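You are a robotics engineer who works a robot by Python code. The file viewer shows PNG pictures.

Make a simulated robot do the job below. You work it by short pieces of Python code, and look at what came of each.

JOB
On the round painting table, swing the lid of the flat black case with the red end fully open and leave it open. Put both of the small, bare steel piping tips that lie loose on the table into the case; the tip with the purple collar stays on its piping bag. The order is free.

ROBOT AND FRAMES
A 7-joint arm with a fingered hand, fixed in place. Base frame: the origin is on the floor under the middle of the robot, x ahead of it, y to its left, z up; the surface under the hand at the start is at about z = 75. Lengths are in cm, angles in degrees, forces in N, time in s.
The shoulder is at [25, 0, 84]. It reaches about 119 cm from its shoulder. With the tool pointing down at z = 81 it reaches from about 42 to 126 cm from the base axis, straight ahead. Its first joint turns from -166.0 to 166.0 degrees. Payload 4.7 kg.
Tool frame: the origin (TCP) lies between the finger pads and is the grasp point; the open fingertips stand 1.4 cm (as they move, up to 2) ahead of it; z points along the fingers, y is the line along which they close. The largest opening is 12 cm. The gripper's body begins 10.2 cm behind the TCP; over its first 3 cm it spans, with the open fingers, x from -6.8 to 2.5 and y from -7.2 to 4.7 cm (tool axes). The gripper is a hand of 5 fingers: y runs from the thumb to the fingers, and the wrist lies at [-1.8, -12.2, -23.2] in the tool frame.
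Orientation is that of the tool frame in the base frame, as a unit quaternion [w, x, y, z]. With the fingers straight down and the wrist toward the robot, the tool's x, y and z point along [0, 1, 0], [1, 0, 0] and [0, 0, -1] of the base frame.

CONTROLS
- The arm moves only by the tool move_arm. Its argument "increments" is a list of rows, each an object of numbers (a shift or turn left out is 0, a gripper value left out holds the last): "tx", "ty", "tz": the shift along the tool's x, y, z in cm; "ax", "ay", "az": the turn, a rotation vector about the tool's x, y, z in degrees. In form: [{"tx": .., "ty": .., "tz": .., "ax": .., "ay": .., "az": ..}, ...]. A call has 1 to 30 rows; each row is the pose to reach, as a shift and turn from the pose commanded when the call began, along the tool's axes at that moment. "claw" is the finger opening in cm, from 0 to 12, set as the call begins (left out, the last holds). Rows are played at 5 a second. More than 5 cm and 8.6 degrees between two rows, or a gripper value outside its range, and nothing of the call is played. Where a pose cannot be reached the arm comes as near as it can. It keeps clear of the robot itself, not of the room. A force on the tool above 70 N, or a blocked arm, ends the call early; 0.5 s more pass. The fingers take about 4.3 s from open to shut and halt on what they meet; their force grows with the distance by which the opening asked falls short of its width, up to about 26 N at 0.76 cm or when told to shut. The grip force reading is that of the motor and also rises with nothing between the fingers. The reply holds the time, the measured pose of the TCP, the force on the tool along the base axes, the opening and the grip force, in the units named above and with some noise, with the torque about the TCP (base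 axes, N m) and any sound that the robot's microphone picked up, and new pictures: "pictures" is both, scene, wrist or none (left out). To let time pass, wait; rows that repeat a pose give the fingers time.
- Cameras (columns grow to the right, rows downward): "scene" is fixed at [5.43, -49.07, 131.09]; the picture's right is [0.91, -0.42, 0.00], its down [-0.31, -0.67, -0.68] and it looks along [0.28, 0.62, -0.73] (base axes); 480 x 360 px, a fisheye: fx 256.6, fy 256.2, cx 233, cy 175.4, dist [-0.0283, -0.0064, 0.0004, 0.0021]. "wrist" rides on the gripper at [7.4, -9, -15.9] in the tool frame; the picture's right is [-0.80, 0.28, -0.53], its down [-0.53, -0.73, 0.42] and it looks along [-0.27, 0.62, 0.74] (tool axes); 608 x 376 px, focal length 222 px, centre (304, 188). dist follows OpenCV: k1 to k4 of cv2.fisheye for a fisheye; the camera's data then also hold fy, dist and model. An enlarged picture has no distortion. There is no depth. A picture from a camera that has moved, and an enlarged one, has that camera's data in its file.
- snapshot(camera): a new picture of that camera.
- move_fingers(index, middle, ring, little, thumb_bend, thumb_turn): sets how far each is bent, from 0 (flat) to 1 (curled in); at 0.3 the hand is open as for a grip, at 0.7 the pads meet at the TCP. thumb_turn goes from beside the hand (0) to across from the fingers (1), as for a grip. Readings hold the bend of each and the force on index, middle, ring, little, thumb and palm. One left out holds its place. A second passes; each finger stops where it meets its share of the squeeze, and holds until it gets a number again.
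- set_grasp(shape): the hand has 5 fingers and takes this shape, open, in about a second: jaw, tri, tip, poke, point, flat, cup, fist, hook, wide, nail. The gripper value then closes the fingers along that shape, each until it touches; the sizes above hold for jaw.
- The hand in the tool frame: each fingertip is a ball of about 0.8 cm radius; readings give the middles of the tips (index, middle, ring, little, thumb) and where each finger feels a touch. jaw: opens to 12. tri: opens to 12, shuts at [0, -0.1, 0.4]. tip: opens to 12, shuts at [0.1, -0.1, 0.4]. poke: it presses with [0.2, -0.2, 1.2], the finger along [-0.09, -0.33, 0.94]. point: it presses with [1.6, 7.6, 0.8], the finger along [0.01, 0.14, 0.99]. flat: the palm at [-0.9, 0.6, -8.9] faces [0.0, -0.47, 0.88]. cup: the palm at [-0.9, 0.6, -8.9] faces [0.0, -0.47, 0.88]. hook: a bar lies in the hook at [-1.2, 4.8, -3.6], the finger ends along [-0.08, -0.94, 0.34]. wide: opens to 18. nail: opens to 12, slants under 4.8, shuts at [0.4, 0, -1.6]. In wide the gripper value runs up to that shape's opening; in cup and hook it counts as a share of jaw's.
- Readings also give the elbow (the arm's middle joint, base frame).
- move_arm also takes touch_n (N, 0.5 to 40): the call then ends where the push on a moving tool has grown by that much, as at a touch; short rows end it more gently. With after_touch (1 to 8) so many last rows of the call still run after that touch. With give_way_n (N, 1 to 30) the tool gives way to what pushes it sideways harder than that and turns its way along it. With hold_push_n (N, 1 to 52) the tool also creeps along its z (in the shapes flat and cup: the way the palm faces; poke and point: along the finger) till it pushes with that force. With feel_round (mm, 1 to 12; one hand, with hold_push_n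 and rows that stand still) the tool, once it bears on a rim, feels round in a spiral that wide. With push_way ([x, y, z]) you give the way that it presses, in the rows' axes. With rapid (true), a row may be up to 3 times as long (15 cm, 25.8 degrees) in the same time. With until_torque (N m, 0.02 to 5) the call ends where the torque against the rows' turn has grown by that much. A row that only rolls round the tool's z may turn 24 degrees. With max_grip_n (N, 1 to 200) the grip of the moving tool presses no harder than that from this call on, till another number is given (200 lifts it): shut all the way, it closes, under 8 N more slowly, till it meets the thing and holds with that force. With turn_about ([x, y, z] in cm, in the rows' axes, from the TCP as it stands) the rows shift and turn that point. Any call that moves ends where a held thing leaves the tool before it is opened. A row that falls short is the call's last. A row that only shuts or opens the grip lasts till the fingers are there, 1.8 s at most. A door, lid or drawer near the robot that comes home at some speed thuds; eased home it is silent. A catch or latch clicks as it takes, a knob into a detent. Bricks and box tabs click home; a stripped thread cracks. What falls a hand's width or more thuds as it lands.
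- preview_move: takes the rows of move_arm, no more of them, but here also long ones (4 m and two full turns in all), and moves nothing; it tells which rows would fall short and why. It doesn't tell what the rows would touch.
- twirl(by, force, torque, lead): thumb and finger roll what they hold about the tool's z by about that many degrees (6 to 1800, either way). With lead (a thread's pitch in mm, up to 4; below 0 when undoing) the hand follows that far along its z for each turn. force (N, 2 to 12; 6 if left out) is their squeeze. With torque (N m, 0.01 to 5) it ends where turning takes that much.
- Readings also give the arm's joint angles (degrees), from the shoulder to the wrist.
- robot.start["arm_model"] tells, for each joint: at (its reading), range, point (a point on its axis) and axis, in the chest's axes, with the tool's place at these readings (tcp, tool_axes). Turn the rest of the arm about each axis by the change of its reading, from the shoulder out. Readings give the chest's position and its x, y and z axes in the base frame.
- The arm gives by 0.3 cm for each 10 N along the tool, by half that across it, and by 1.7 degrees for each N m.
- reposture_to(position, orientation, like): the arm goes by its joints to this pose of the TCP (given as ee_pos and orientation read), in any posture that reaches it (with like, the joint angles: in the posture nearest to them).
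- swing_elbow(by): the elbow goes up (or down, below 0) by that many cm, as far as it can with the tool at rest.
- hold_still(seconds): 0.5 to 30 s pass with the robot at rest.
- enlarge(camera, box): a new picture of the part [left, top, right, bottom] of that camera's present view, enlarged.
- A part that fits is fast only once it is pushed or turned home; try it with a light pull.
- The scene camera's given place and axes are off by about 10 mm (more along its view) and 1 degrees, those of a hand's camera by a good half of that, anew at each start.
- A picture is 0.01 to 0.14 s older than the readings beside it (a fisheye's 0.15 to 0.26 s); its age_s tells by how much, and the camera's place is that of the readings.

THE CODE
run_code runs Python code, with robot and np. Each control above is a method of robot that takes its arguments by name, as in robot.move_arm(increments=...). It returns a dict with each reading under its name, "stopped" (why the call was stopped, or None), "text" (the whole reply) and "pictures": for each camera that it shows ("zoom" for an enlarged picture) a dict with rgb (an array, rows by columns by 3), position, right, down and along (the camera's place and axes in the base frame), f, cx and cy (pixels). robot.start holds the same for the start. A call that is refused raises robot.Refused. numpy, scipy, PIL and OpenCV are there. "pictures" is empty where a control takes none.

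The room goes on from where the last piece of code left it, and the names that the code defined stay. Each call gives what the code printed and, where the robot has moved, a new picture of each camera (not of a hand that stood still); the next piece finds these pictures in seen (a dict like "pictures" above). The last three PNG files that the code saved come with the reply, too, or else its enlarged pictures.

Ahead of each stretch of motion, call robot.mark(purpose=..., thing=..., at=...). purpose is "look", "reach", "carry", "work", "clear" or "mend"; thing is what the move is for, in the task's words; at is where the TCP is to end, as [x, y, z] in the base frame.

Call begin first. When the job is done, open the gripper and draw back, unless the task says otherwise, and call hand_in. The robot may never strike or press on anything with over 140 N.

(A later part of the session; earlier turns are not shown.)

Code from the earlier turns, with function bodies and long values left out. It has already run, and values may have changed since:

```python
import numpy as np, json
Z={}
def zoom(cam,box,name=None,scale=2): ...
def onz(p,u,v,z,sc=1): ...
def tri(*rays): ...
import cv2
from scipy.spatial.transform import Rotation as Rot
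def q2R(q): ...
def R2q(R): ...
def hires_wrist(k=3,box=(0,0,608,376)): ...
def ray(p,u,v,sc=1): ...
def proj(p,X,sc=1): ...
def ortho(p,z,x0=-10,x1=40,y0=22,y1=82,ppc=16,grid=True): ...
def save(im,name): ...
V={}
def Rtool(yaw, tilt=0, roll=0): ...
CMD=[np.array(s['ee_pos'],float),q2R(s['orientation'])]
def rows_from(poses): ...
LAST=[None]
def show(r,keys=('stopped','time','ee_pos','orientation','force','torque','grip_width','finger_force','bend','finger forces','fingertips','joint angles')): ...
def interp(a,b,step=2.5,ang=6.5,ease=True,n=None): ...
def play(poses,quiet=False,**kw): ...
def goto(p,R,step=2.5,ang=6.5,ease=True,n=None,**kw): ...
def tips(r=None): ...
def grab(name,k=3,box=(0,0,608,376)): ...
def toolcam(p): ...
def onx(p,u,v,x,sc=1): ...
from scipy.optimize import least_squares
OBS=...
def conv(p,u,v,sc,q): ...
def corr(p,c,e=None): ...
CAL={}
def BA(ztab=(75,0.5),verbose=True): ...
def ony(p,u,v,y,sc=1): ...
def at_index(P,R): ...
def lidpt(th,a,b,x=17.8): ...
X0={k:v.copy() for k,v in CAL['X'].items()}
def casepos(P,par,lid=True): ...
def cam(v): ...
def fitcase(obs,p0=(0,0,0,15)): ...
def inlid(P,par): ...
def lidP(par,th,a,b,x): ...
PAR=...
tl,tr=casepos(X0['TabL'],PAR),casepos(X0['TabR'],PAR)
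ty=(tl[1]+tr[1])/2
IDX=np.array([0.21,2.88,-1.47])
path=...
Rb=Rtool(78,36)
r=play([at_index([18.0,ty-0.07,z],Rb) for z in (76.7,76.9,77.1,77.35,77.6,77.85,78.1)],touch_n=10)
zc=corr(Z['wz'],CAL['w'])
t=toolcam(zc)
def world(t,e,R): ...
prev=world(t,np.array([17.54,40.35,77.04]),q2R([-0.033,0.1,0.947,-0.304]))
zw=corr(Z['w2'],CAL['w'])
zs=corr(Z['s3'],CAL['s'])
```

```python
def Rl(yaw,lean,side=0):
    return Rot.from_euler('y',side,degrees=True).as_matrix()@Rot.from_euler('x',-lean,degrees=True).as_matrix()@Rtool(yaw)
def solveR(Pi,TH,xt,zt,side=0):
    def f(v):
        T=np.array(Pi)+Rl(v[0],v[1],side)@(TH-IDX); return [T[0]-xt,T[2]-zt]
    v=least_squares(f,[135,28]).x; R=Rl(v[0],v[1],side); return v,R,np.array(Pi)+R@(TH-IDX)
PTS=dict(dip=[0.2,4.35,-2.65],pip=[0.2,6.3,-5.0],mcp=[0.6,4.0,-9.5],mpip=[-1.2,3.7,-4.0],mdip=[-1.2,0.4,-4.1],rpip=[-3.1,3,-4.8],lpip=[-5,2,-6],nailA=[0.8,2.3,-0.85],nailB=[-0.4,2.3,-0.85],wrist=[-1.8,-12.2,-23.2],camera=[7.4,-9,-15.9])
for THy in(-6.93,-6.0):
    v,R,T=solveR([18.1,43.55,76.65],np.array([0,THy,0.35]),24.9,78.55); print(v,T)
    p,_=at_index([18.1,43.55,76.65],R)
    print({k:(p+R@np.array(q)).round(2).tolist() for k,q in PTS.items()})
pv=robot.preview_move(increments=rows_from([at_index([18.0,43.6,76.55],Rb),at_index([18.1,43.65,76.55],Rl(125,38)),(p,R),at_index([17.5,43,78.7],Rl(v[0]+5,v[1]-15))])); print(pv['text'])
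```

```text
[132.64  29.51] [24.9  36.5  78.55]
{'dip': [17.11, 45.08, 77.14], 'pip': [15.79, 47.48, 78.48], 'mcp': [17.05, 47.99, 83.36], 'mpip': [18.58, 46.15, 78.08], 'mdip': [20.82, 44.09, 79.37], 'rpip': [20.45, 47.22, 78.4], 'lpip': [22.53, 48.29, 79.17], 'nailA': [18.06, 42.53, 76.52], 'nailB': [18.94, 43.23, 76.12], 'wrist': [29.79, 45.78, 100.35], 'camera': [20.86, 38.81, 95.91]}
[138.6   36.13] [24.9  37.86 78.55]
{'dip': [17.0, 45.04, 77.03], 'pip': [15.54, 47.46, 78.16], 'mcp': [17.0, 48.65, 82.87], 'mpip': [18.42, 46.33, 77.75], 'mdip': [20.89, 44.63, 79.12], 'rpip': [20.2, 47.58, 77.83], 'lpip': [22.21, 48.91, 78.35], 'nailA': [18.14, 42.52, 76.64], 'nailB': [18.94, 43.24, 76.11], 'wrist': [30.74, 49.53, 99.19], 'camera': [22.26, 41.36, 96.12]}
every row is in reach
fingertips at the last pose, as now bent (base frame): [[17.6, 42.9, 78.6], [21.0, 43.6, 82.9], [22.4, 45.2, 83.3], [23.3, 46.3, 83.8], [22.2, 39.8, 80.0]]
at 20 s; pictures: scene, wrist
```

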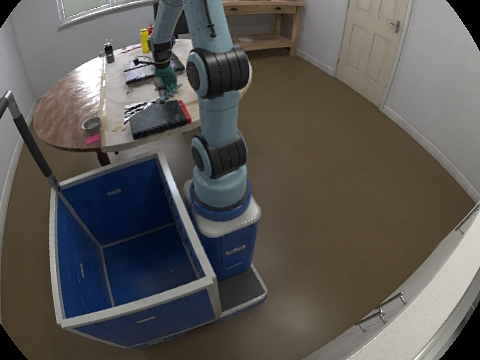

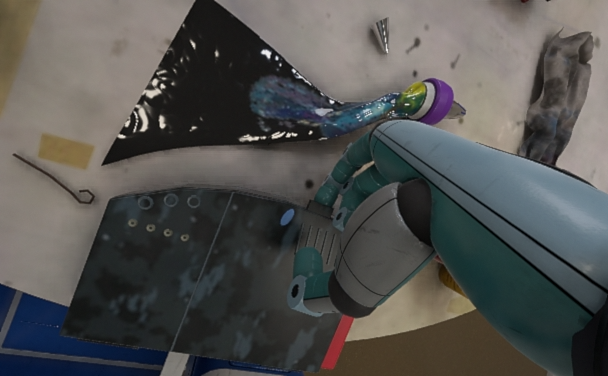

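```python
Pi=np.array([18.1,43.68,76.52])
THo=np.array([0,-6.93,0.35])
v,Rf,T=solveR([18.1,43.55,76.65],THo,24.9,78.55)
robot.mark(purpose='mend',thing='red end and lid tab of the black case',at=[float(x) for x in at_index(Pi,Rf)[0]])
r=play([at_index([18.0,y,z],Rb) for y,z in ((ty-0.07,77.8),(ty-0.07,77.4),(ty-0.06,77.05),(ty-0.03,76.75),(43.66,76.52))],quiet=True)
print(r['stopped'],r['force'],r['finger forces'])
r=robot.move_fingers(thumb_bend=0.3); LAST[0]=r; show(r); print(tips())
p=zoom('wrist',[245,130,395,340],'wz')
```

```text
None [0.1, -0.3, -0.8] [0.1, 0.0, 0.0, 0.1, 0.1, 0.0]
time: 22.4
ee_pos: [17.63, 40.53, 77.14]
orientation: [-0.032, 0.1, 0.947, -0.304]
force: [-0.4, -0.3, 0.1]
mean force: [-0.08, 0.06, -0.03]
torque: [-0.01, 0.04, 0.02]
grip_width: 7.28
finger_force: 0.1
shape: fingers
bend: [0.67, 0.93, 0.95, 0.96, 0.34, 1.0]
finger forces: [0.1, 0.0, 0.0, 0.0, 0.0, 0.0]
fingertips: [[0.17, 2.94, -1.49], [-1.14, -0.54, -5.59], [-3.0, -0.77, -6.56], [-4.3, -1.06, -7.34], [-1.22, -5.62, 0.26]]
joint angles: [-96.4, -0.6, 16.3, 119.5, -0.5, 43.6, 18.8]
elbow: [23.84, 10.13, 130.59]
chest position: [24.92, 0.1, 84.01]
chest axes: [[1.0, 0.0, -0.0001], [0.0, 1.0, -0.0001], [0.0001, 0.0001, 1.0]]
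[[18.14 43.75 76.64]
 [19.33 43.04 82.  ]
 [21.23 43.03 82.92]
 [22.55 42.97 83.73]
 [17.84 35.66 80.2 ]]
wz {'position': array([10.72, 43.87, 95.21]), 'right': array([0.9 , 0.35, 0.26]), 'down': array([ 0.34, -0.94,  0.08]), 'along': array([ 0.27,  0.02, -0.96]), 'f': 398.0, 'cx': 275.4, 'cy': 103.8, 'age_s': 0.135} (376, 608, 3)
at 22 s; pictures: scene, wrist, wz.png
```

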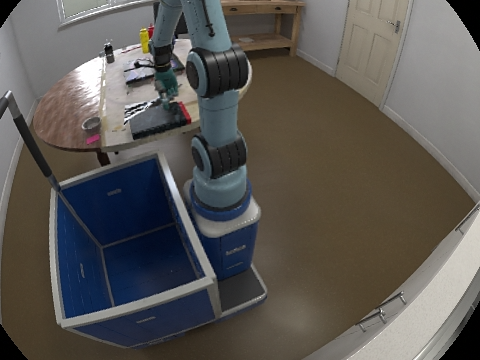

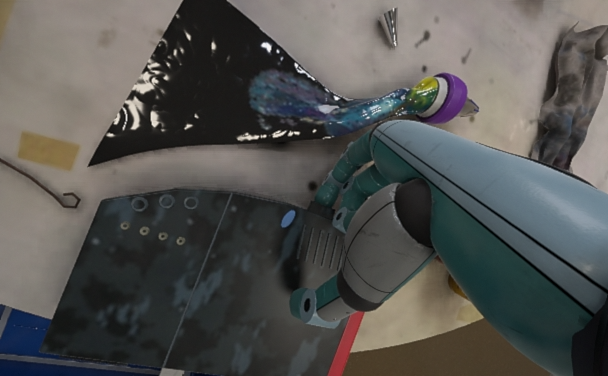

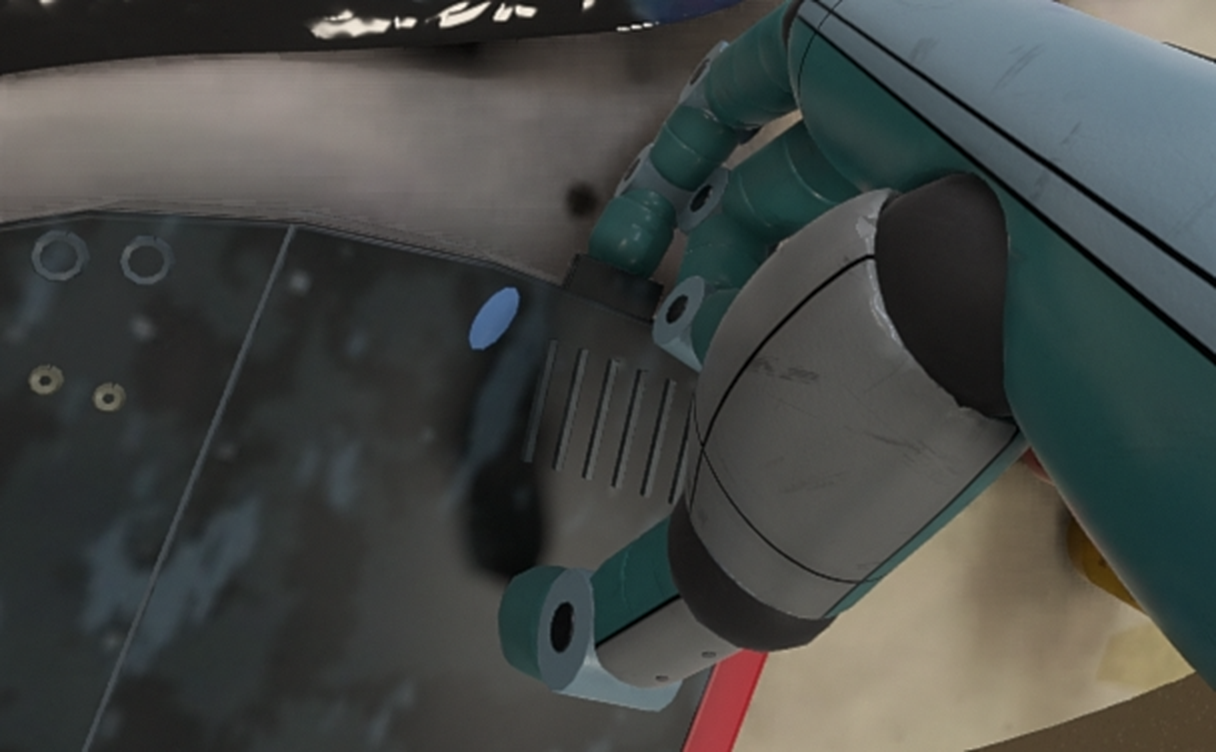

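```python
grab('w6')
def track(vnew,vref,parref,parnew,names,half=22,search=25):
    # match patches on the lid plane between two views
    out={}
    for n in names:
        g=(np.arange(-half-search,half+search+1))/30.
        A,B=np.meshgrid(g,g); P=X0[n]+np.stack([A,B,0*A],-1)
        ims=[]
        for v,par in((vref,parref),(vnew,parnew)):
            uv=proj(cam(v),casepos(P.reshape(-1,3),par)).reshape(A.shape+(2,)).astype(np.float32)
            ims.append(cv2.remap(V[v]['rgb'],uv[...,0],uv[...,1],cv2.INTER_CUBIC))
        m=cv2.matchTemplate(ims[1],ims[0][search:-search,search:-search],cv2.TM_CCOEFF_NORMED); _,sc,_,(i,j)=cv2.minMaxLoc(m)
        if sc>0.7: out[n]=proj(cam(vnew),casepos(X0[n]+[(i-search)/30,(j-search)/30,0],parnew))
        print(n,round(sc,2),(i-search)/30,(j-search)/30)
    return out
PAR4=PAR.copy()
o=track('w6','w4',PAR4,PAR4,['blue','LFL','LNL','TabL','sc1','sc4','LseamF'],search=15)
PAR=fitcase({'w6':o},PAR4); PAR6=PAR.copy()
print(casepos(X0['TabL'],PAR),casepos(X0['TabR'],PAR),casepos([23.85,38.5,78],PAR),casepos([25.5,38.5,77.6],PAR))
pv=robot.preview_move(increments=[{'tx':0}]); ft=(np.array(pv['fingertips at the last pose, as now bent (base frame)'])-CMD[0])@CMD[1]; print(ft)
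tc=toolcam(dict(corr(Z['wz'],CAL['w']),ee=V['w6']['ee'])); print([onx(tc,562,628,x,2) for x in(0,0.4,0.8)],proj(tc,ft[4],2))
TH=np.array([-1.22,-5.62,0.26])
for side in(0,-5,-10):
    v,R,T=solveR([18.0,43.55,76.65],TH,24.9,78.55,side); print(side,v,T)
    p,_=at_index([18.0,43.55,76.65],R)
    print({k:(p+R@np.array(q)).round(2).tolist() for k,q in PTS.items()})
```

```text
blue 0.99 -0.16666666666666666 -0.4666666666666667
LFL 0.99 -0.2 -0.4
LNL 0.6 -0.23333333333333334 -0.03333333333333333
TabL 0.79 -0.2 -0.1
sc1 0.98 -0.2 -0.43333333333333335
sc4 0.95 -0.16666666666666666 -0.43333333333333335
LseamF 0.98 -0.16666666666666666 -0.43333333333333335
case [-0.39 -1.62 -0.84  0.55] res [ 1.8 -1.7 -0.7  0.9 -1.3 11.   0.5 -0.2 -0.3 -0.4  0.3 -1. ]
[16.38 43.21 78.11] [18.64 43.2  78.09] [23.59 36.79 78.09] [25.24 36.77 77.69]
[[ 0.22  2.92 -1.48]
 [-1.08 -0.46 -5.57]
 [-3.06 -0.8  -6.56]
 [-4.33 -1.05 -7.37]
 [-1.25 -5.56  0.23]]
[array([ 0.  , -6.12, -2.42]), array([ 0.4 , -6.29, -3.12]), array([ 0.8 , -6.46, -3.82])] [550.15 627.95]
0 [133.63  38.93] [24.9  38.44 78.55]
{'dip': [16.99, 45.12, 76.9], 'pip': [15.65, 47.7, 77.84], 'mcp': [16.94, 49.02, 82.56], 'mpip': [18.45, 46.36, 77.63], 'mdip': [20.73, 44.56, 79.21], 'rpip': [20.31, 47.49, 77.75], 'lpip': [22.38, 48.7, 78.32], 'nailA': [17.97, 42.52, 76.69], 'nailB': [18.84, 43.16, 76.17], 'wrist': [29.86, 49.79, 99.54], 'camera': [20.99, 42.07, 96.4]}
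-5 [135.2   33.37] [24.9  38.44 78.55]
{'dip': [16.93, 45.07, 76.97], 'pip': [15.45, 47.51, 78.05], 'mcp': [16.37, 48.39, 82.96], 'mpip': [18.3, 46.26, 77.93], 'mdip': [20.52, 44.37, 79.49], 'rpip': [20.11, 47.41, 78.28], 'lpip': [22.1, 48.61, 79.11], 'nailA': [18.0, 42.52, 76.59], 'nailB': [18.88, 43.23, 76.19], 'wrist': [28.05, 47.82, 100.82], 'camera': [19.66, 40.24, 96.33]}
-10 [136.2   27.14] [24.9  38.44 78.55]
{'dip': [16.86, 45.0, 77.04], 'pip': [15.22, 47.27, 78.25], 'mcp': [15.74, 47.65, 83.28], 'mpip': [18.11, 46.11, 78.22], 'mdip': [20.26, 44.13, 79.75], 'rpip': [19.85, 47.27, 78.84], 'lpip': [21.73, 48.42, 79.94], 'nailA': [18.04, 42.53, 76.48], 'nailB': [18.93, 43.3, 76.24], 'wrist': [26.02, 45.47, 101.86], 'camera': [18.25, 38.2, 95.95]}
at 22 s; pictures: scene, wrist, 113_zoom.png, 114_zoom.png, 115_zoom.png
```

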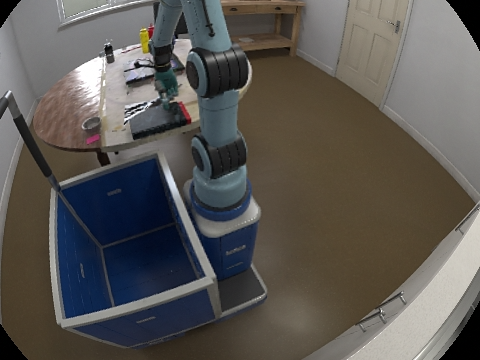

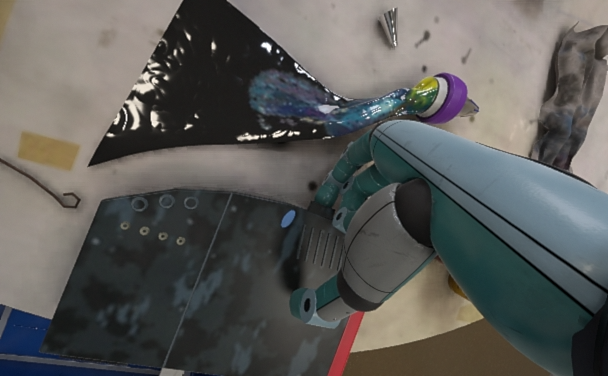

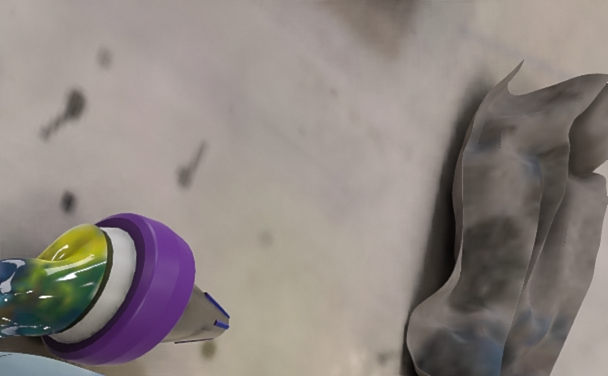

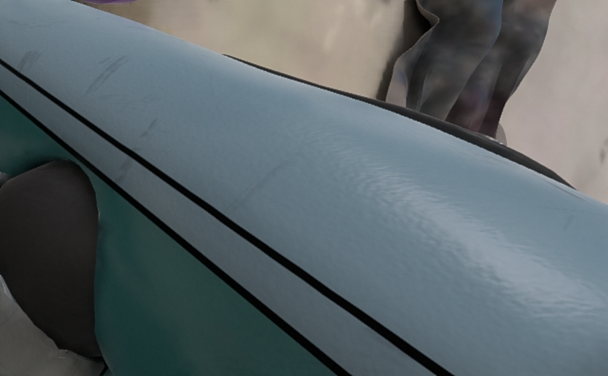

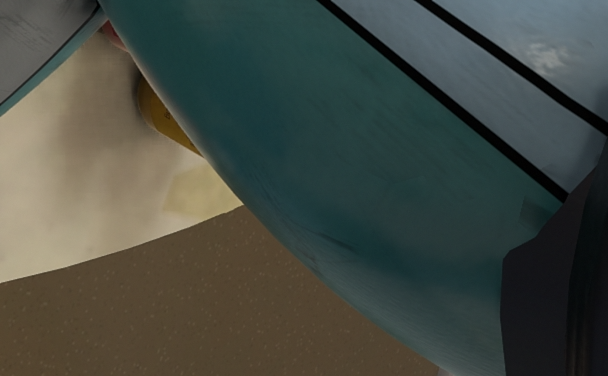

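```python
IDX=np.array([0.2,2.89,-1.48])
Pf=np.array([17.7,43.35,76.62])
v,Rf,T=solveR(Pf,TH,24.65,78.55,-5)
d=T-Pf; AX=np.cross(d,[0,0,1.]); AX/=np.linalg.norm(AX)   # positive turn raises the thumb
def Rraise(R,deg): return Rot.from_rotvec(AX*np.radians(deg)).as_matrix()@R
Rh=Rraise(Rf,6.5); Ph=np.array([17.75,43.5,76.55]); print('thumb hover',Ph+Rh@(TH-IDX))
Pc=CMD[0]+CMD[1]@IDX
seq=interp((Pc,CMD[1]),(Ph,Rh),ang=6.0)
for P,R in seq: print(P,'thumb',P+R@(TH-IDX),'pip',P+R@(np.array(PTS['pip'])-IDX))
r=play([at_index(P,R) for P,R in seq],touch_n=3)
print(tips())
p=zoom('wrist',[245,150,395,350],'wz'); p=zoom('scene',[150,92,200,130],'sz')
```

```text
thumb hover [24.48 38.62 79.44]
[18.   43.66 76.52] thumb [18.2  35.64 80.15] pip [18.79 48.43 77.33]
[17.98 43.65 76.53] thumb [18.79 35.68 80.17] pip [18.47 48.46 77.3 ]
[17.95 43.63 76.53] thumb [19.5  35.78 80.18] pip [18.09 48.48 77.27]
[17.93 43.61 76.53] thumb [20.28 35.95 80.17] pip [17.66 48.46 77.24]
[17.9  43.6  76.53] thumb [21.09 36.22 80.12] pip [17.2  48.4  77.23]
[17.87 43.58 76.54] thumb [21.88 36.57 80.04] pip [16.74 48.29 77.23]
[17.84 43.56 76.54] thumb [22.61 36.99 79.93] pip [16.3  48.15 77.25]
[17.81 43.54 76.54] thumb [23.25 37.44 79.8 ] pip [15.89 47.99 77.29]
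[17.79 43.52 76.55] thumb [23.79 37.89 79.67] pip [15.55 47.81 77.33]
[17.76 43.51 76.55] thumb [24.2  38.3  79.54] pip [15.27 47.65 77.37]
[17.75 43.5  76.55] thumb [24.48 38.62 79.44] pip [15.07 47.52 77.4 ]
time: 25.2
ee_pos: [19.92, 41.1, 76.91]
orientation: [-0.044, -0.343, 0.878, -0.331]
force: [0.2, -0.2, -0.1]
torque: [0.02, -0.01, 0.0]
grip_width: 8.36
finger_force: 0.0
shape: fingers
bend: [0.67, 0.93, 0.95, 0.96, 0.32, 1.0]
finger forces: [0.0, 0.1, 0.1, 0.0, 0.0, 0.1]
fingertips: [[0.17, 2.94, -1.49], [-1.14, -0.54, -5.59], [-3.0, -0.77, -6.56], [-4.3, -1.06, -7.34], [-1.5, -6.67, 0.18]]
joint angles: [-89.3, 6.2, 17.3, 111.8, 18.2, 55.9, -49.1]
elbow: [25.24, 16.18, 128.74]
joints allow a turn about the tool's z of: [200.0, -140.0]
chest position: [24.92, 0.1, 84.01]
chest axes: [[1.0, 0.0, -0.0001], [0.0, 1.0, -0.0001], [0.0001, 0.0001, 1.0]]
[[17.71 43.52 76.5 ]
 [20.29 44.88 81.2 ]
 [21.71 46.41 81.52]
 [22.76 47.47 81.89]
 [25.3  38.21 79.99]]
wz {'position': array([17.52, 41.77, 96.48]), 'right': array([0.36, 0.93, 0.01]), 'down': array([ 0.93, -0.36, -0.09]), 'along': array([-0.08,  0.04, -1.  ]), 'f': 417.9, 'cx': 273.9, 'cy': 71.4, 'age_s': 0.13} (376, 608, 3)
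sz {'position': array([  5.43, -49.07, 131.09]), 'right': array([ 0.91, -0.42,  0.  ]), 'down': array([-0.31, -0.67, -0.68]), 'along': array([ 0.28,  0.62, -0.73]), 'f': 1790.6, 'cx': 670.9, 'cy': 717.0, 'age_s': 0.227} (480, 480, 3)
at 25 s; pictures: scene, wrist, wz.png, sz.png
```

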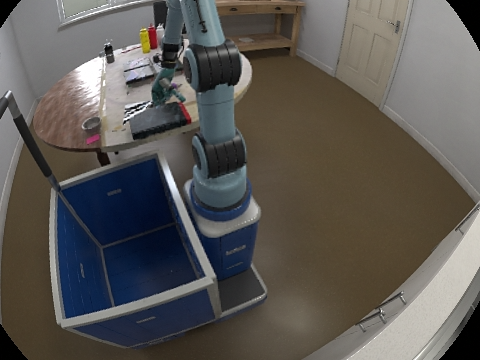

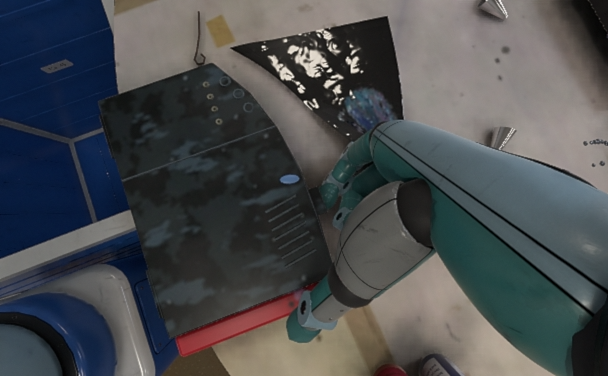

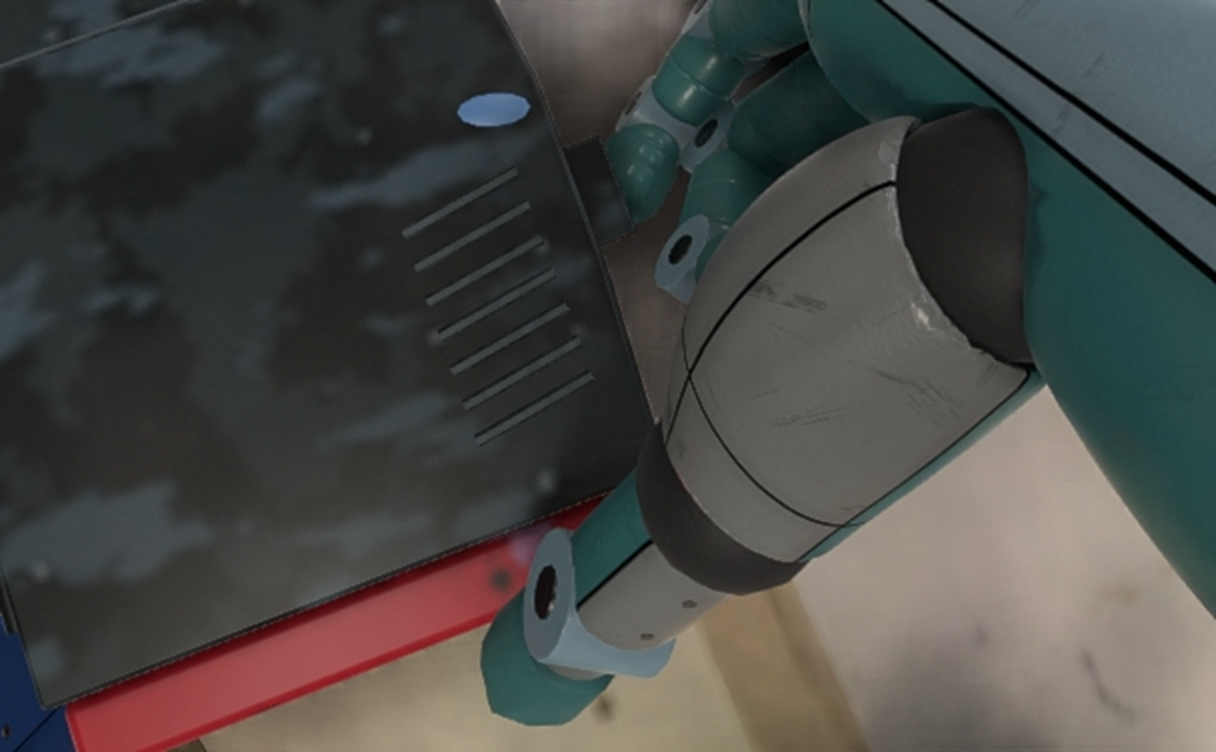

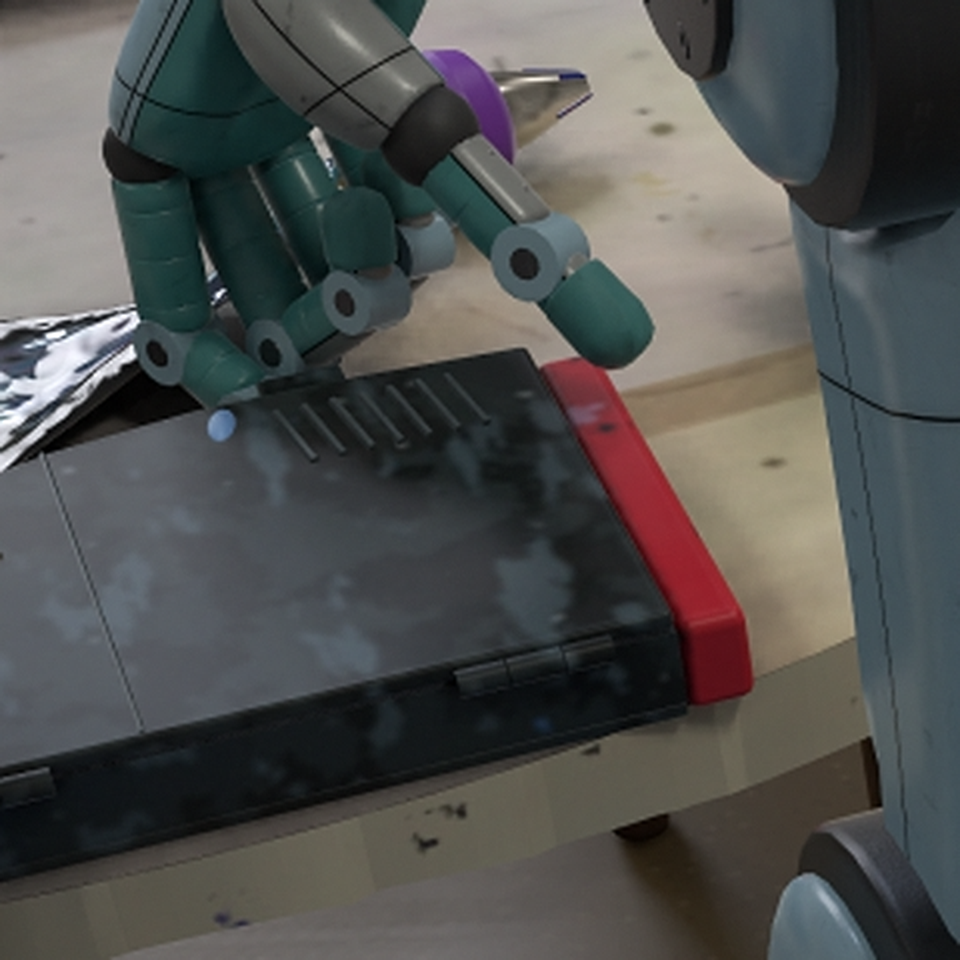

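```python
grab('w7'); save(V['w7']['rgb'],'w7h')
def track_table(vnew,vref,names,half=20,search=14,ppc=30.):
    for n in names:
        g=(np.arange(-half-search,half+search+1))/ppc
        A,B=np.meshgrid(g,g); P0=CAL['X'][n]; P=P0+np.stack([A,B,0*A],-1)
        u=proj(cam(vnew),P0)
        if not(8<u[0]<1816 and 8<u[1]<1120): continue
        ims=[]
        for v in(vref,vnew):
            uv=proj(cam(v),P).astype(np.float32); ims.append(cv2.remap(V[v]['rgb'],uv[...,0],uv[...,1],cv2.INTER_CUBIC,borderMode=cv2.BORDER_REPLICATE))
        m=cv2.matchTemplate(ims[1],ims[0][search:-search,search:-search],cv2.TM_CCOEFF_NORMED); _,sc,_,(i,j)=cv2.minMaxLoc(m)
        ok=sc>0.85 and 0<i<2*search and 0<j<2*search
        if ok: OBS[n][vnew]=tuple(proj(cam(vnew),P0+[(i-search)/ppc,(j-search)/ppc,0]))
        print(n,round(sc,2),round((i-search)/ppc,2),round((j-search)/ppc,2),ok,end=' | ')
    print()
TN=['tA','tB','tC','tD','tE','tF','td1','td2','td3','td4','bag1','bag2']
track_table('w7','w1',['tA','tB','tC','td1','td2','td3','bag1','bag2']); track_table('w6','w1',['tE','tF','bag2'])
BA(verbose=False)
for k,v_ in CAL['X'].items(): X0[k]=v_.copy()
o=track('w7','w2',np.zeros(4),np.array([*PAR6[:3],0]),['blue','LFL','LNR','TabL','TabR','sc1','sc4','LseamF'],search=15)
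PAR=fitcase({'w7':o},PAR6); PAR7=PAR.copy()
print(casepos(X0['TabL'],PAR),casepos(X0['TabR'],PAR),casepos([23.85,38.5,78],PAR),casepos([25.5,38.5,77.6],PAR))
save(ortho(cam('w7'),77.8,14,28,32,46,60),'o7')
```

```text
tA 0.99 -0.23 -0.03 True | tB 0.99 -0.23 -0.03 True | tC 0.99 -0.23 -0.03 True | td1 0.92 -0.27 -0.13 True | td2 0.92 -0.27 -0.1 True | td3 0.94 -0.27 -0.1 True | bag1 0.99 -0.17 0.43 True | bag2 0.76 -0.47 0.47 False | 
tE 0.99 -0.07 -0.07 True | tF 0.85 -0.1 -0.07 False | bag2 0.98 -0.23 -0.2 True | 
rms 0.83738856494429 max 10.629988510037037 w [-0.31  0.19 -0.29  0.08 -0.06  0.68] [0.04 0.07 0.08 0.1  0.08 0.25] s [-0.11  0.16  0.1   0.1   0.77  0.08] zt,zl [74.84 78.06] [0.09 0.07]
blue 0.97 0.13333333333333333 0.03333333333333333
LFL 0.81 0.1 0.0
LNR 0.69 0.3 -0.1
TabL 0.71 0.5 0.06666666666666667
TabR 0.34 0.43333333333333335 0.23333333333333334
sc1 0.95 0.1 0.03333333333333333
sc4 0.85 0.1 0.03333333333333333
LseamF 0.85 0.5 0.06666666666666667
case [-0.09 -1.62 -1.47  2.34] res [ 1.8  8.5  2.1 -1.7 -1.3 -1.9  0.3  1.  -0.2  3.9 -3.3 -8.4]
[16.78 43.13 78.64] [19.03 43.09 78.62] [23.99 36.7  78.38] [25.64 36.67 77.98]
at 25 s; pictures: w7h.png, o7.png
```

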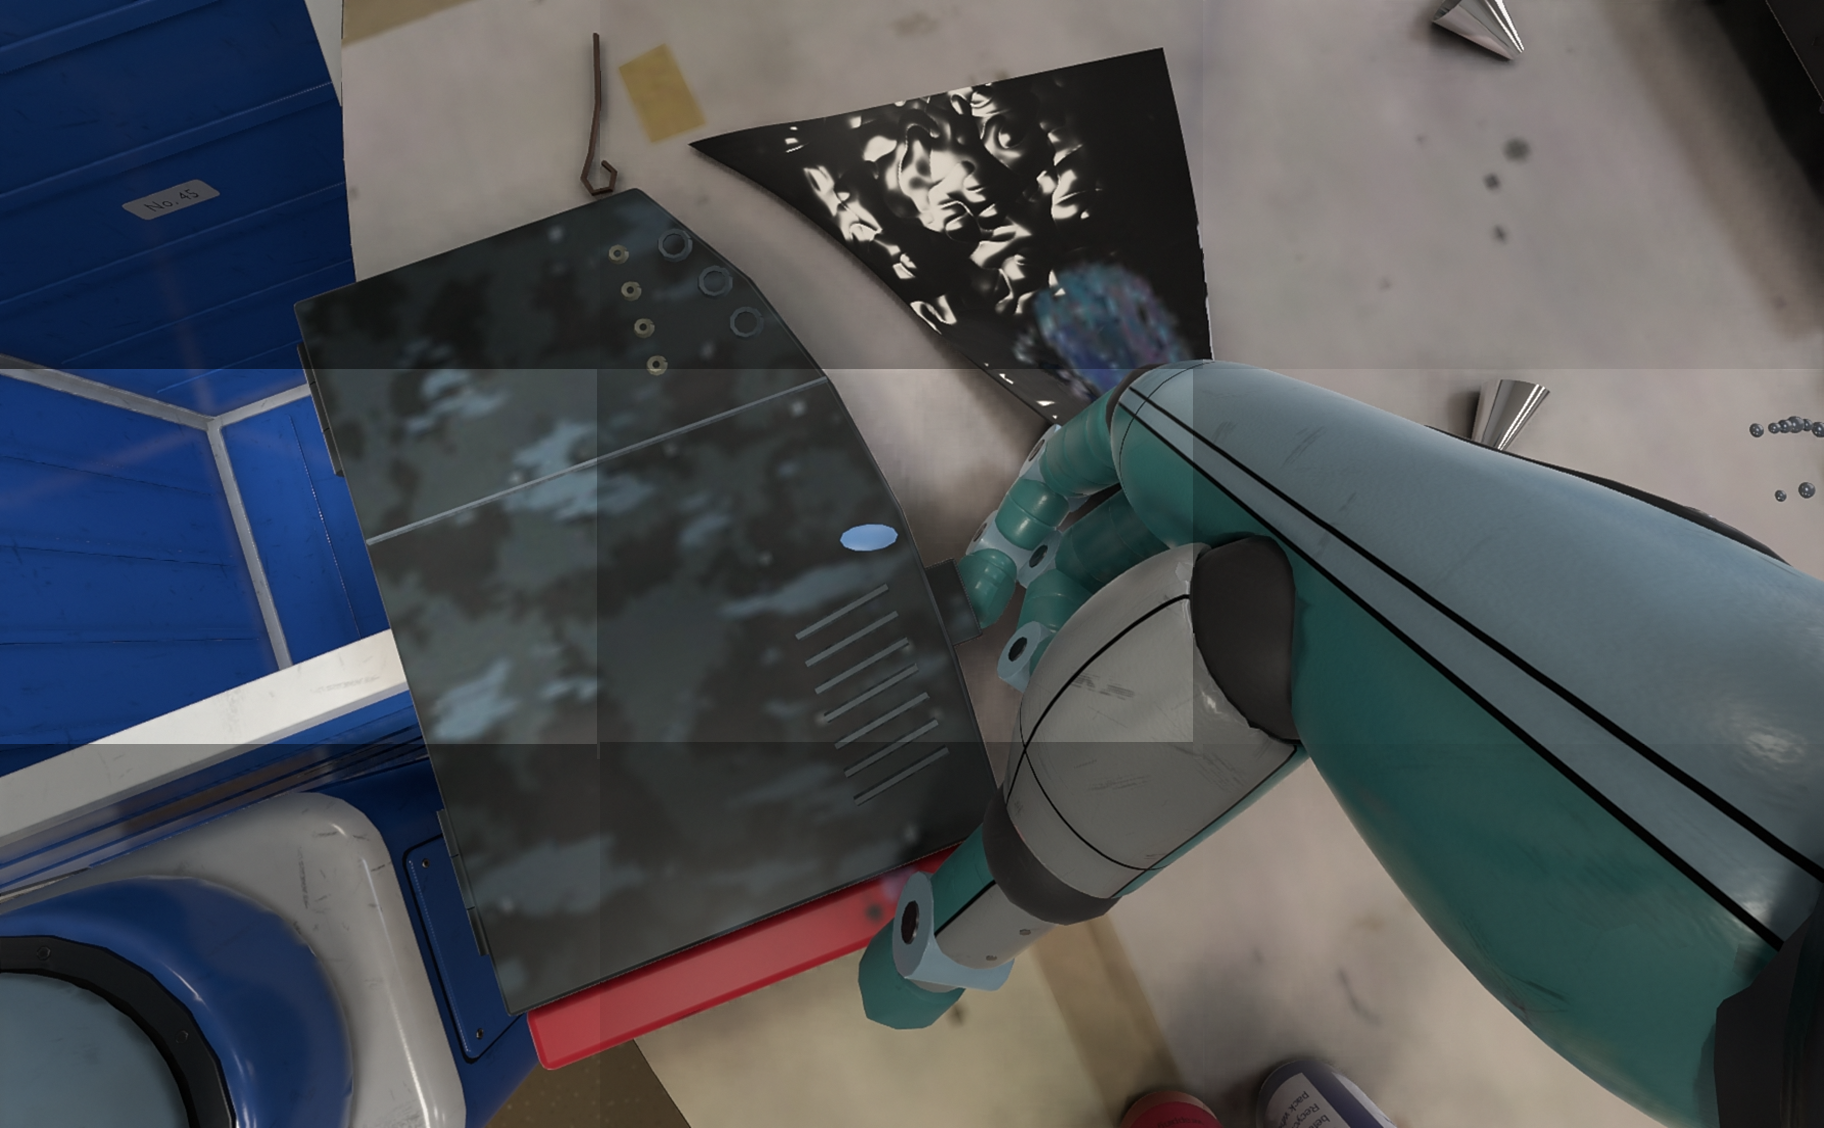

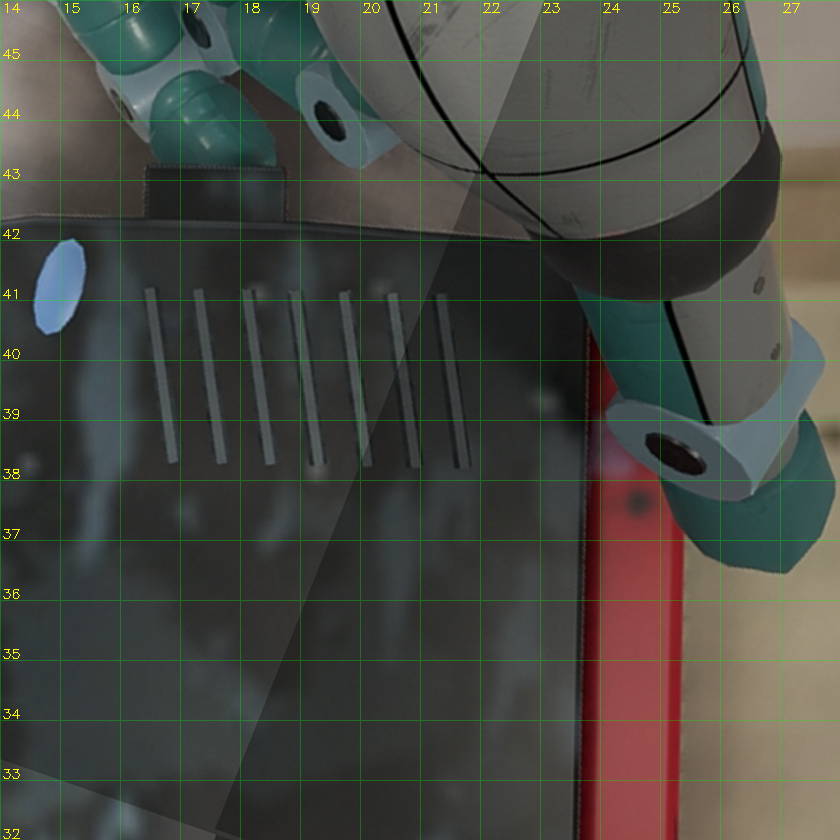

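```python
for n in('bag1','bag2'):
    for v_ in('w6','w7'): OBS[n].pop(v_,None)
BA(verbose=False)
for k,v_ in CAL['X'].items(): X0[k]=v_.copy()
print('bag now',onz(cam('w7'),1162,48,74.9),X0['bag1'],onz(cam('w7'),689,144,74.95),X0['bag2'])
PAR=fitcase({'w7':dict(blue=(868,537),LFL=(636,189),LNL=(295,306),LNR=(509,1014),TabL=(953,559),TabR=(981,634),sc1=(618,253),sc4=(657,364),LseamF=(827,380),LseamN=(371,541))},PAR6); PAR7=PAR.copy()
tl,tr=casepos(X0['TabL'],PAR),casepos(X0['TabR'],PAR); ty=(tl[1]+tr[1])/2
xl=onz(cam('w7'),850,883,77.97); xr=onz(cam('w7'),850,953,77.55)
print(tl,tr,xl,xr)
TH=np.array(LAST[0]['fingertips'][4]); print('thumb proj',proj(cam('w7'),tips()[4]),proj(cam('w7'),tips()[0]))
zs=corr(Z['sz'],CAL['s']); print('thumb tri',tri(ray(zs,615,330,2),ray(cam('w7'),908,978)))
Pf=np.array([17.5,ty+0.15,76.62])
for side in(-5,-12,-20):
    v,Rf,T=solveR(Pf,TH,24.65,78.55,side); p,_=at_index(Pf,Rf); print(side,v,T,Rf[:,2])
    print({k:(p+Rf@np.array(q)).round(2).tolist() for k,q in PTS.items()})
```

```text
rms 0.5223999890328127 max 3.9367997035075177 w [-0.3   0.23 -0.33  0.17 -0.08  0.66] [0.04 0.07 0.08 0.1  0.08 0.25] s [0.06 0.37 0.02 0.19 0.73 0.05] zt,zl [74.85 78.02] [0.09 0.07]
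bag now [ 2.13 57.25 74.9 ] [ 2.06 56.77 74.94] [-0.54 40.42 74.95] [-0.06 39.87 75.03]
case [-0.34 -1.59 -1.25  0.71] res [-0.2  0.2 -1.3 -0.2  2.8  0.9  2.6 -2.4 -1.9  0.4 -0.7  0.9  0.1 -0.1
 -0.2 -0.3 -3.6  2.1  6.7 -1.1]
[16.5  43.17 78.17] [18.75 43.14 78.16] [23.66 37.34 77.97] [25.52 36.58 77.55]
thumb proj [901.28 967.72] [973.04 597.47]
thumb tri (array([25.49, 38.29, 80.05]), [0.05612644895747164, 0.05612644895748503])
-5 [128.58  25.83] [24.65 36.81 78.55] [ 0.08 -0.44 -0.9 ]
{'dip': [16.54, 44.84, 77.09], 'pip': [15.21, 47.24, 78.43], 'mcp': [15.89, 47.36, 83.46], 'mpip': [17.95, 45.76, 78.28], 'mdip': [19.89, 43.48, 79.67], 'rpip': [19.82, 46.68, 78.89], 'lpip': [21.84, 47.57, 79.97], 'nailA': [17.42, 42.28, 76.41], 'nailB': [18.38, 42.95, 76.17], 'wrist': [26.33, 43.27, 101.63], 'camera': [17.63, 37.18, 95.69]}
-12 [129.52  18.31] [24.65 36.81 78.55] [ 0.2  -0.31 -0.93]
{'dip': [16.43, 44.74, 77.17], 'pip': [14.85, 46.91, 78.63], 'mcp': [14.96, 46.4, 83.67], 'mpip': [17.65, 45.54, 78.61], 'mdip': [19.52, 43.15, 79.92], 'rpip': [19.41, 46.42, 79.55], 'lpip': [21.26, 47.22, 80.96], 'nailA': [17.48, 42.31, 76.27], 'nailB': [18.44, 43.04, 76.23], 'wrist': [23.44, 40.29, 102.29], 'camera': [15.72, 34.78, 94.66]}
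-20 [129.37   9.18] [24.65 36.81 78.55] [ 0.34 -0.16 -0.93]
{'dip': [16.3, 44.61, 77.22], 'pip': [14.42, 46.47, 78.75], 'mcp': [13.87, 45.18, 83.62], 'mpip': [17.27, 45.2, 78.93], 'mdip': [19.06, 42.7, 80.12], 'rpip': [18.83, 45.99, 80.22], 'lpip': [20.42, 46.6, 81.99], 'nailA': [17.58, 42.38, 76.13], 'nailB': [18.5, 43.13, 76.33], 'wrist': [20.05, 36.51, 102.13], 'camera': [13.74, 32.02, 92.74]}
at 25 s; pictures: none, as the robot has not moved
```

```python
ty=43.19
Pf=np.array([17.55,ty+0.15,76.62])
poses=[]
for P,xt,zt,side in [([17.68,43.47,76.55],25.05,79.7,-3.5),([17.6,43.42,76.58],24.75,79.35,-2),([17.55,43.38,76.6],24.58,79.05,-1.2)]+[(Pf,24.55,z,-1) for z in (78.85,78.7,78.58,78.48,78.38,78.3,78.22,78.14)]:
    v,R,T=solveR(P,TH,xt,zt,side); poses.append(at_index(P,R))
robot.mark(purpose='work',thing='red end of the black case (hold it down)',at=[float(x) for x in poses[-1][0]])
r=play(poses,touch_n=3)
def touches(r=None):
    r=r or LAST[0]
    return [None if t is None else (np.array(r['ee_pos'])+q2R(r['orientation'])@np.array(t)).round(2).tolist() for t in r.get('touch',[])]
print(tips(),touches())
p=zoom('wrist',[245,150,395,350],'wz'); p=zoom('scene',[150,92,200,130],'sz')
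```

```text
time: 28.1
ee_pos: [19.44, 40.72, 76.4]
orientation: [-0.058, -0.299, 0.926, -0.224]
force: [-0.6, -1.3, 2.8]
torque: [-0.08, -0.17, -0.06]
grip_width: 8.41
finger_force: 1.6
shape: fingers
bend: [0.67, 0.93, 0.95, 0.96, 0.34, 1.0]
finger forces: [0.0, 0.0, 0.0, 0.0, 3.0, 0.0]
fingertips: [[0.17, 2.94, -1.49], [-1.14, -0.54, -5.59], [-3.0, -0.77, -6.56], [-4.3, -1.06, -7.34], [-1.8, -6.67, 0.05]]
touch: [-, -, -, -, [-1.99, -6.38, 0.69]]
joint angles: [-86.8, 0.0, 16.7, 121.0, 29.4, 42.7, -56.3]
elbow: [25.61, 11.1, 130.41]
joints allow a turn about the tool's z of: [200.0, -140.0]
chest position: [24.91, 0.09, 84.01]
chest axes: [[1.0, 0.0, 0.0], [0.0, 1.0, 0.0], [0.0, 0.0, 1.0]]
stopped in row 11: the force on the tool changed by as much as was asked; the commanded pose now lies on the row's line, as far along as the tool got
[[17.56 43.42 76.65]
 [20.53 43.44 81.32]
 [22.16 44.7  81.83]
 [23.36 45.52 82.32]
 [24.77 36.84 78.46]] [None, None, None, None, [24.78, 36.86, 77.73]]
wz {'position': array([18.24, 37.51, 95.7 ]), 'right': array([0.48, 0.86, 0.17]), 'down': array([ 0.87, -0.44, -0.23]), 'along': array([-0.12,  0.26, -0.96]), 'f': 417.9, 'cx': 273.9, 'cy': 71.4, 'age_s': 0.115} (376, 608, 3)
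sz {'position': array([  5.43, -49.07, 131.09]), 'right': array([ 0.91, -0.42,  0.  ]), 'down': array([-0.31, -0.67, -0.68]), 'along': array([ 0.28,  0.62, -0.73]), 'f': 1790.6, 'cx': 670.9, 'cy': 717.0, 'age_s': 0.246} (480, 480, 3)
at 28 s; pictures: scene, wrist, wz.png, sz.png
```

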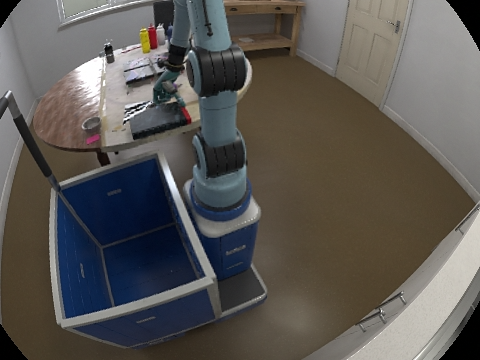

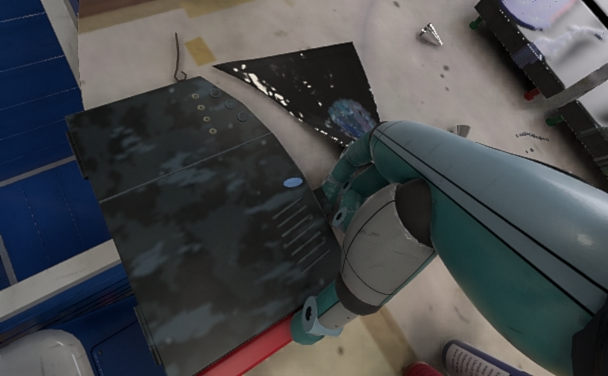

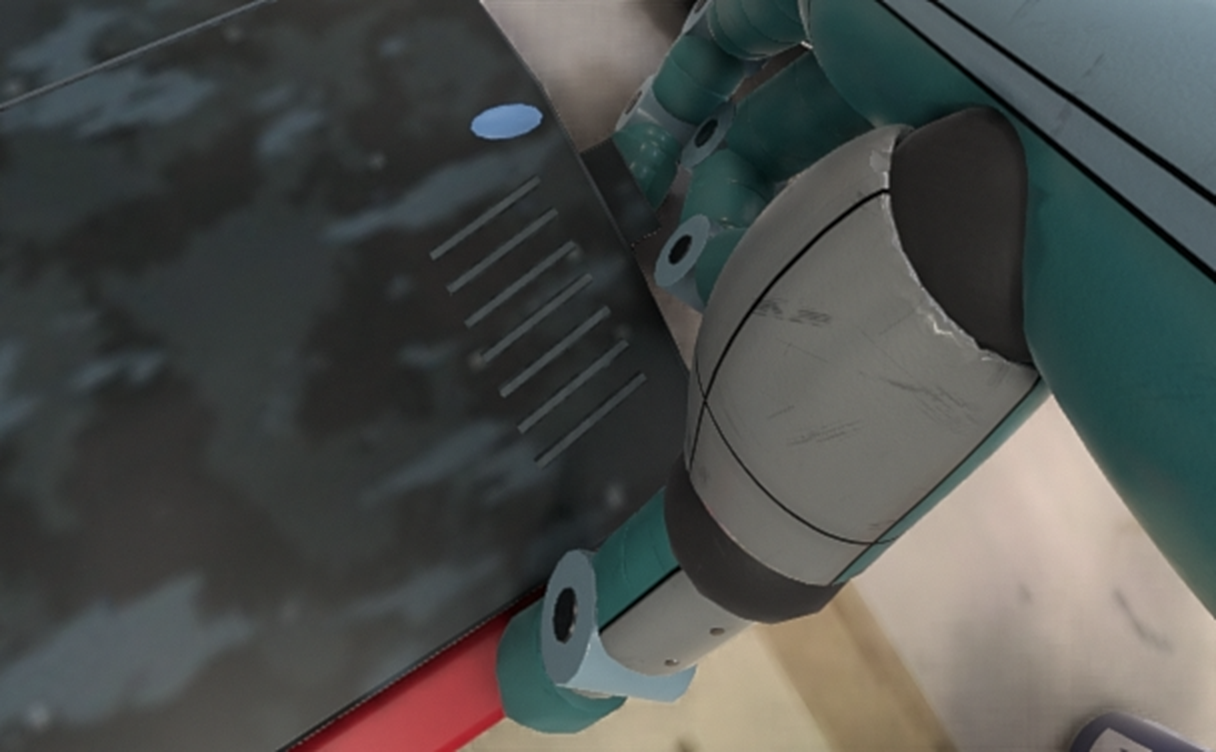

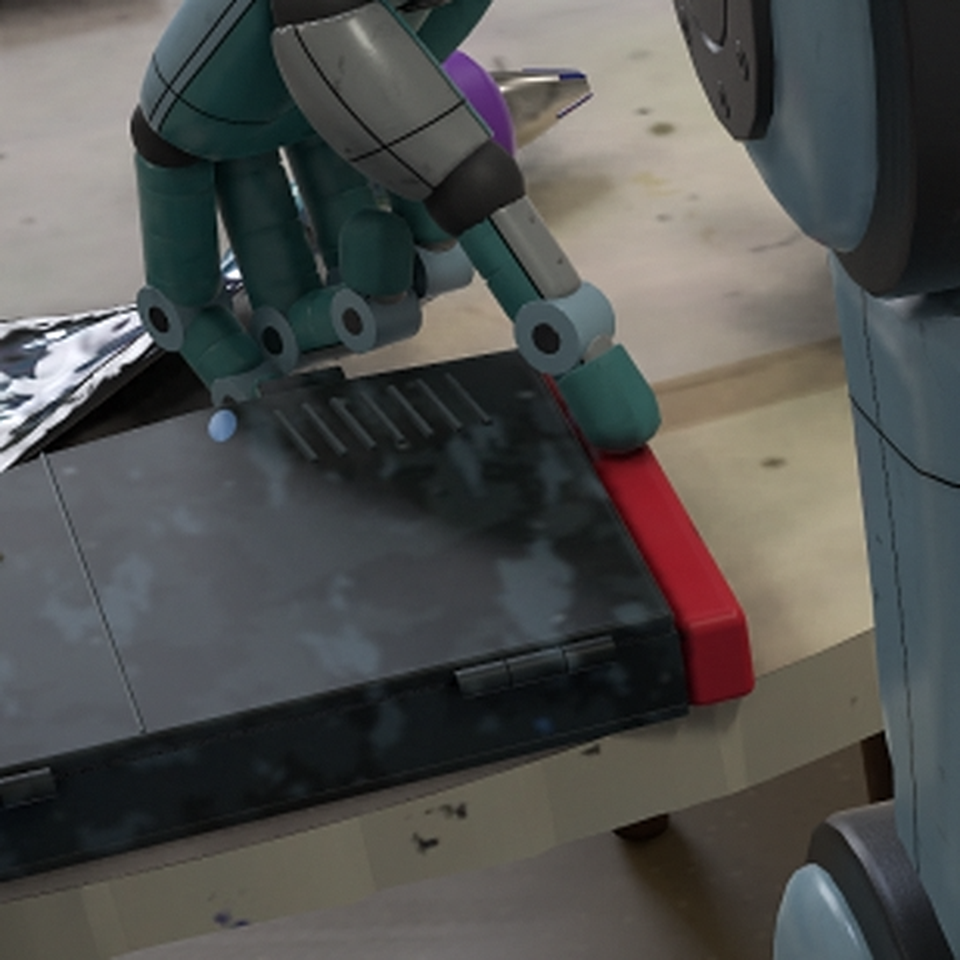

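```python
THc=np.array(r['fingertips'][4]); R0=CMD[1].copy(); T0=CMD[0]+R0@THc; I0=CMD[0]+R0@IDX; L=np.linalg.norm(I0-T0); print(T0,I0)
def rock(y,z,dT=(0,0,0)):
    T=T0+np.array(dT); dy=y-T[1]; dz=z-T[2]; d=np.array([-np.sqrt(L*L-dy*dy-dz*dz),dy,dz]); d0=I0-T0
    ax=np.cross(d0,d); an=np.arcsin(np.linalg.norm(ax)/L/L); Q=Rot.from_rotvec(ax/np.linalg.norm(ax)*an).as_matrix(); R=Q@R0
    return (T-R@THc,R)
poses=[rock(I0[1]-dy,I0[2]+dz,(0,0,-pz)) for dy,dz,pz in [(0.03,0.12,0.06),(0.05,0.27,0.1),(0.06,0.45,0.12),(0.07,0.65,0.12),(0.08,0.87,0.12),(0.09,1.1,0.12),(0.1,1.3,0.12)]]
robot.mark(purpose='work',thing='lid of the black case',at=[18,22,91])
r=play(poses,touch_n=10)
print(tips(),touches())
p=zoom('wrist',[245,150,395,350],'wz'); p=zoom('scene',[120,85,200,145],'sz')
```

```text
[24.77 36.84 78.46] [17.56 43.36 76.67]
time: 30.1
ee_pos: [19.21, 40.66, 77.38]
orientation: [-0.093, -0.321, 0.928, -0.163]
force: [-2.0, -2.4, 6.4]
torque: [-0.23, -0.43, -0.27]
grip_width: 8.49
finger_force: 3.9
shape: fingers
bend: [0.67, 0.93, 0.95, 0.96, 0.29, 1.0]
finger forces: [0.9, 0.0, 0.0, 0.1, 6.7, 0.1]
fingertips: [[0.17, 2.94, -1.49], [-1.14, -0.54, -5.59], [-3.0, -0.77, -6.56], [-4.3, -1.06, -7.34], [-2.53, -6.57, -0.08]]
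touch: [[0.57, 2.52, -1.12], -, -, -, [-2.69, -6.5, 0.5]]
joint angles: [-83.4, -3.2, 18.7, 122.5, 40.7, 43.1, -70.1]
elbow: [25.91, 9.16, 130.62]
joints allow a turn about the tool's z of: [30.0, -130.0]
chest position: [24.91, 0.09, 84.01]
chest axes: [[1.0, 0.0001, 0.0], [-0.0001, 1.0, 0.0], [0.0, 0.0, 1.0]]
[[17.34 43.28 78.1 ]
 [20.81 42.93 82.39]
 [22.47 44.16 82.83]
 [23.71 44.97 83.27]
 [25.3  37.25 78.35]] [[17.26, 42.61, 77.97], None, None, None, [25.34, 37.19, 77.75]]
wz {'position': array([20.06, 35.66, 96.38]), 'right': array([0.48, 0.85, 0.2 ]), 'down': array([ 0.84, -0.39, -0.36]), 'along': array([-0.23,  0.34, -0.91]), 'f': 417.9, 'cx': 273.9, 'cy': 71.4, 'age_s': 0.112} (376, 608, 3)
sz {'position': array([  5.43, -49.07, 131.09]), 'right': array([ 0.91, -0.42,  0.  ]), 'down': array([-0.31, -0.67, -0.68]), 'along': array([ 0.28,  0.62, -0.73]), 'f': 1297.0, 'cx': 648.5, 'cy': 577.7, 'age_s': 0.242} (480, 480, 3)
at 30 s; pictures: scene, wrist, wz.png, sz.png
```

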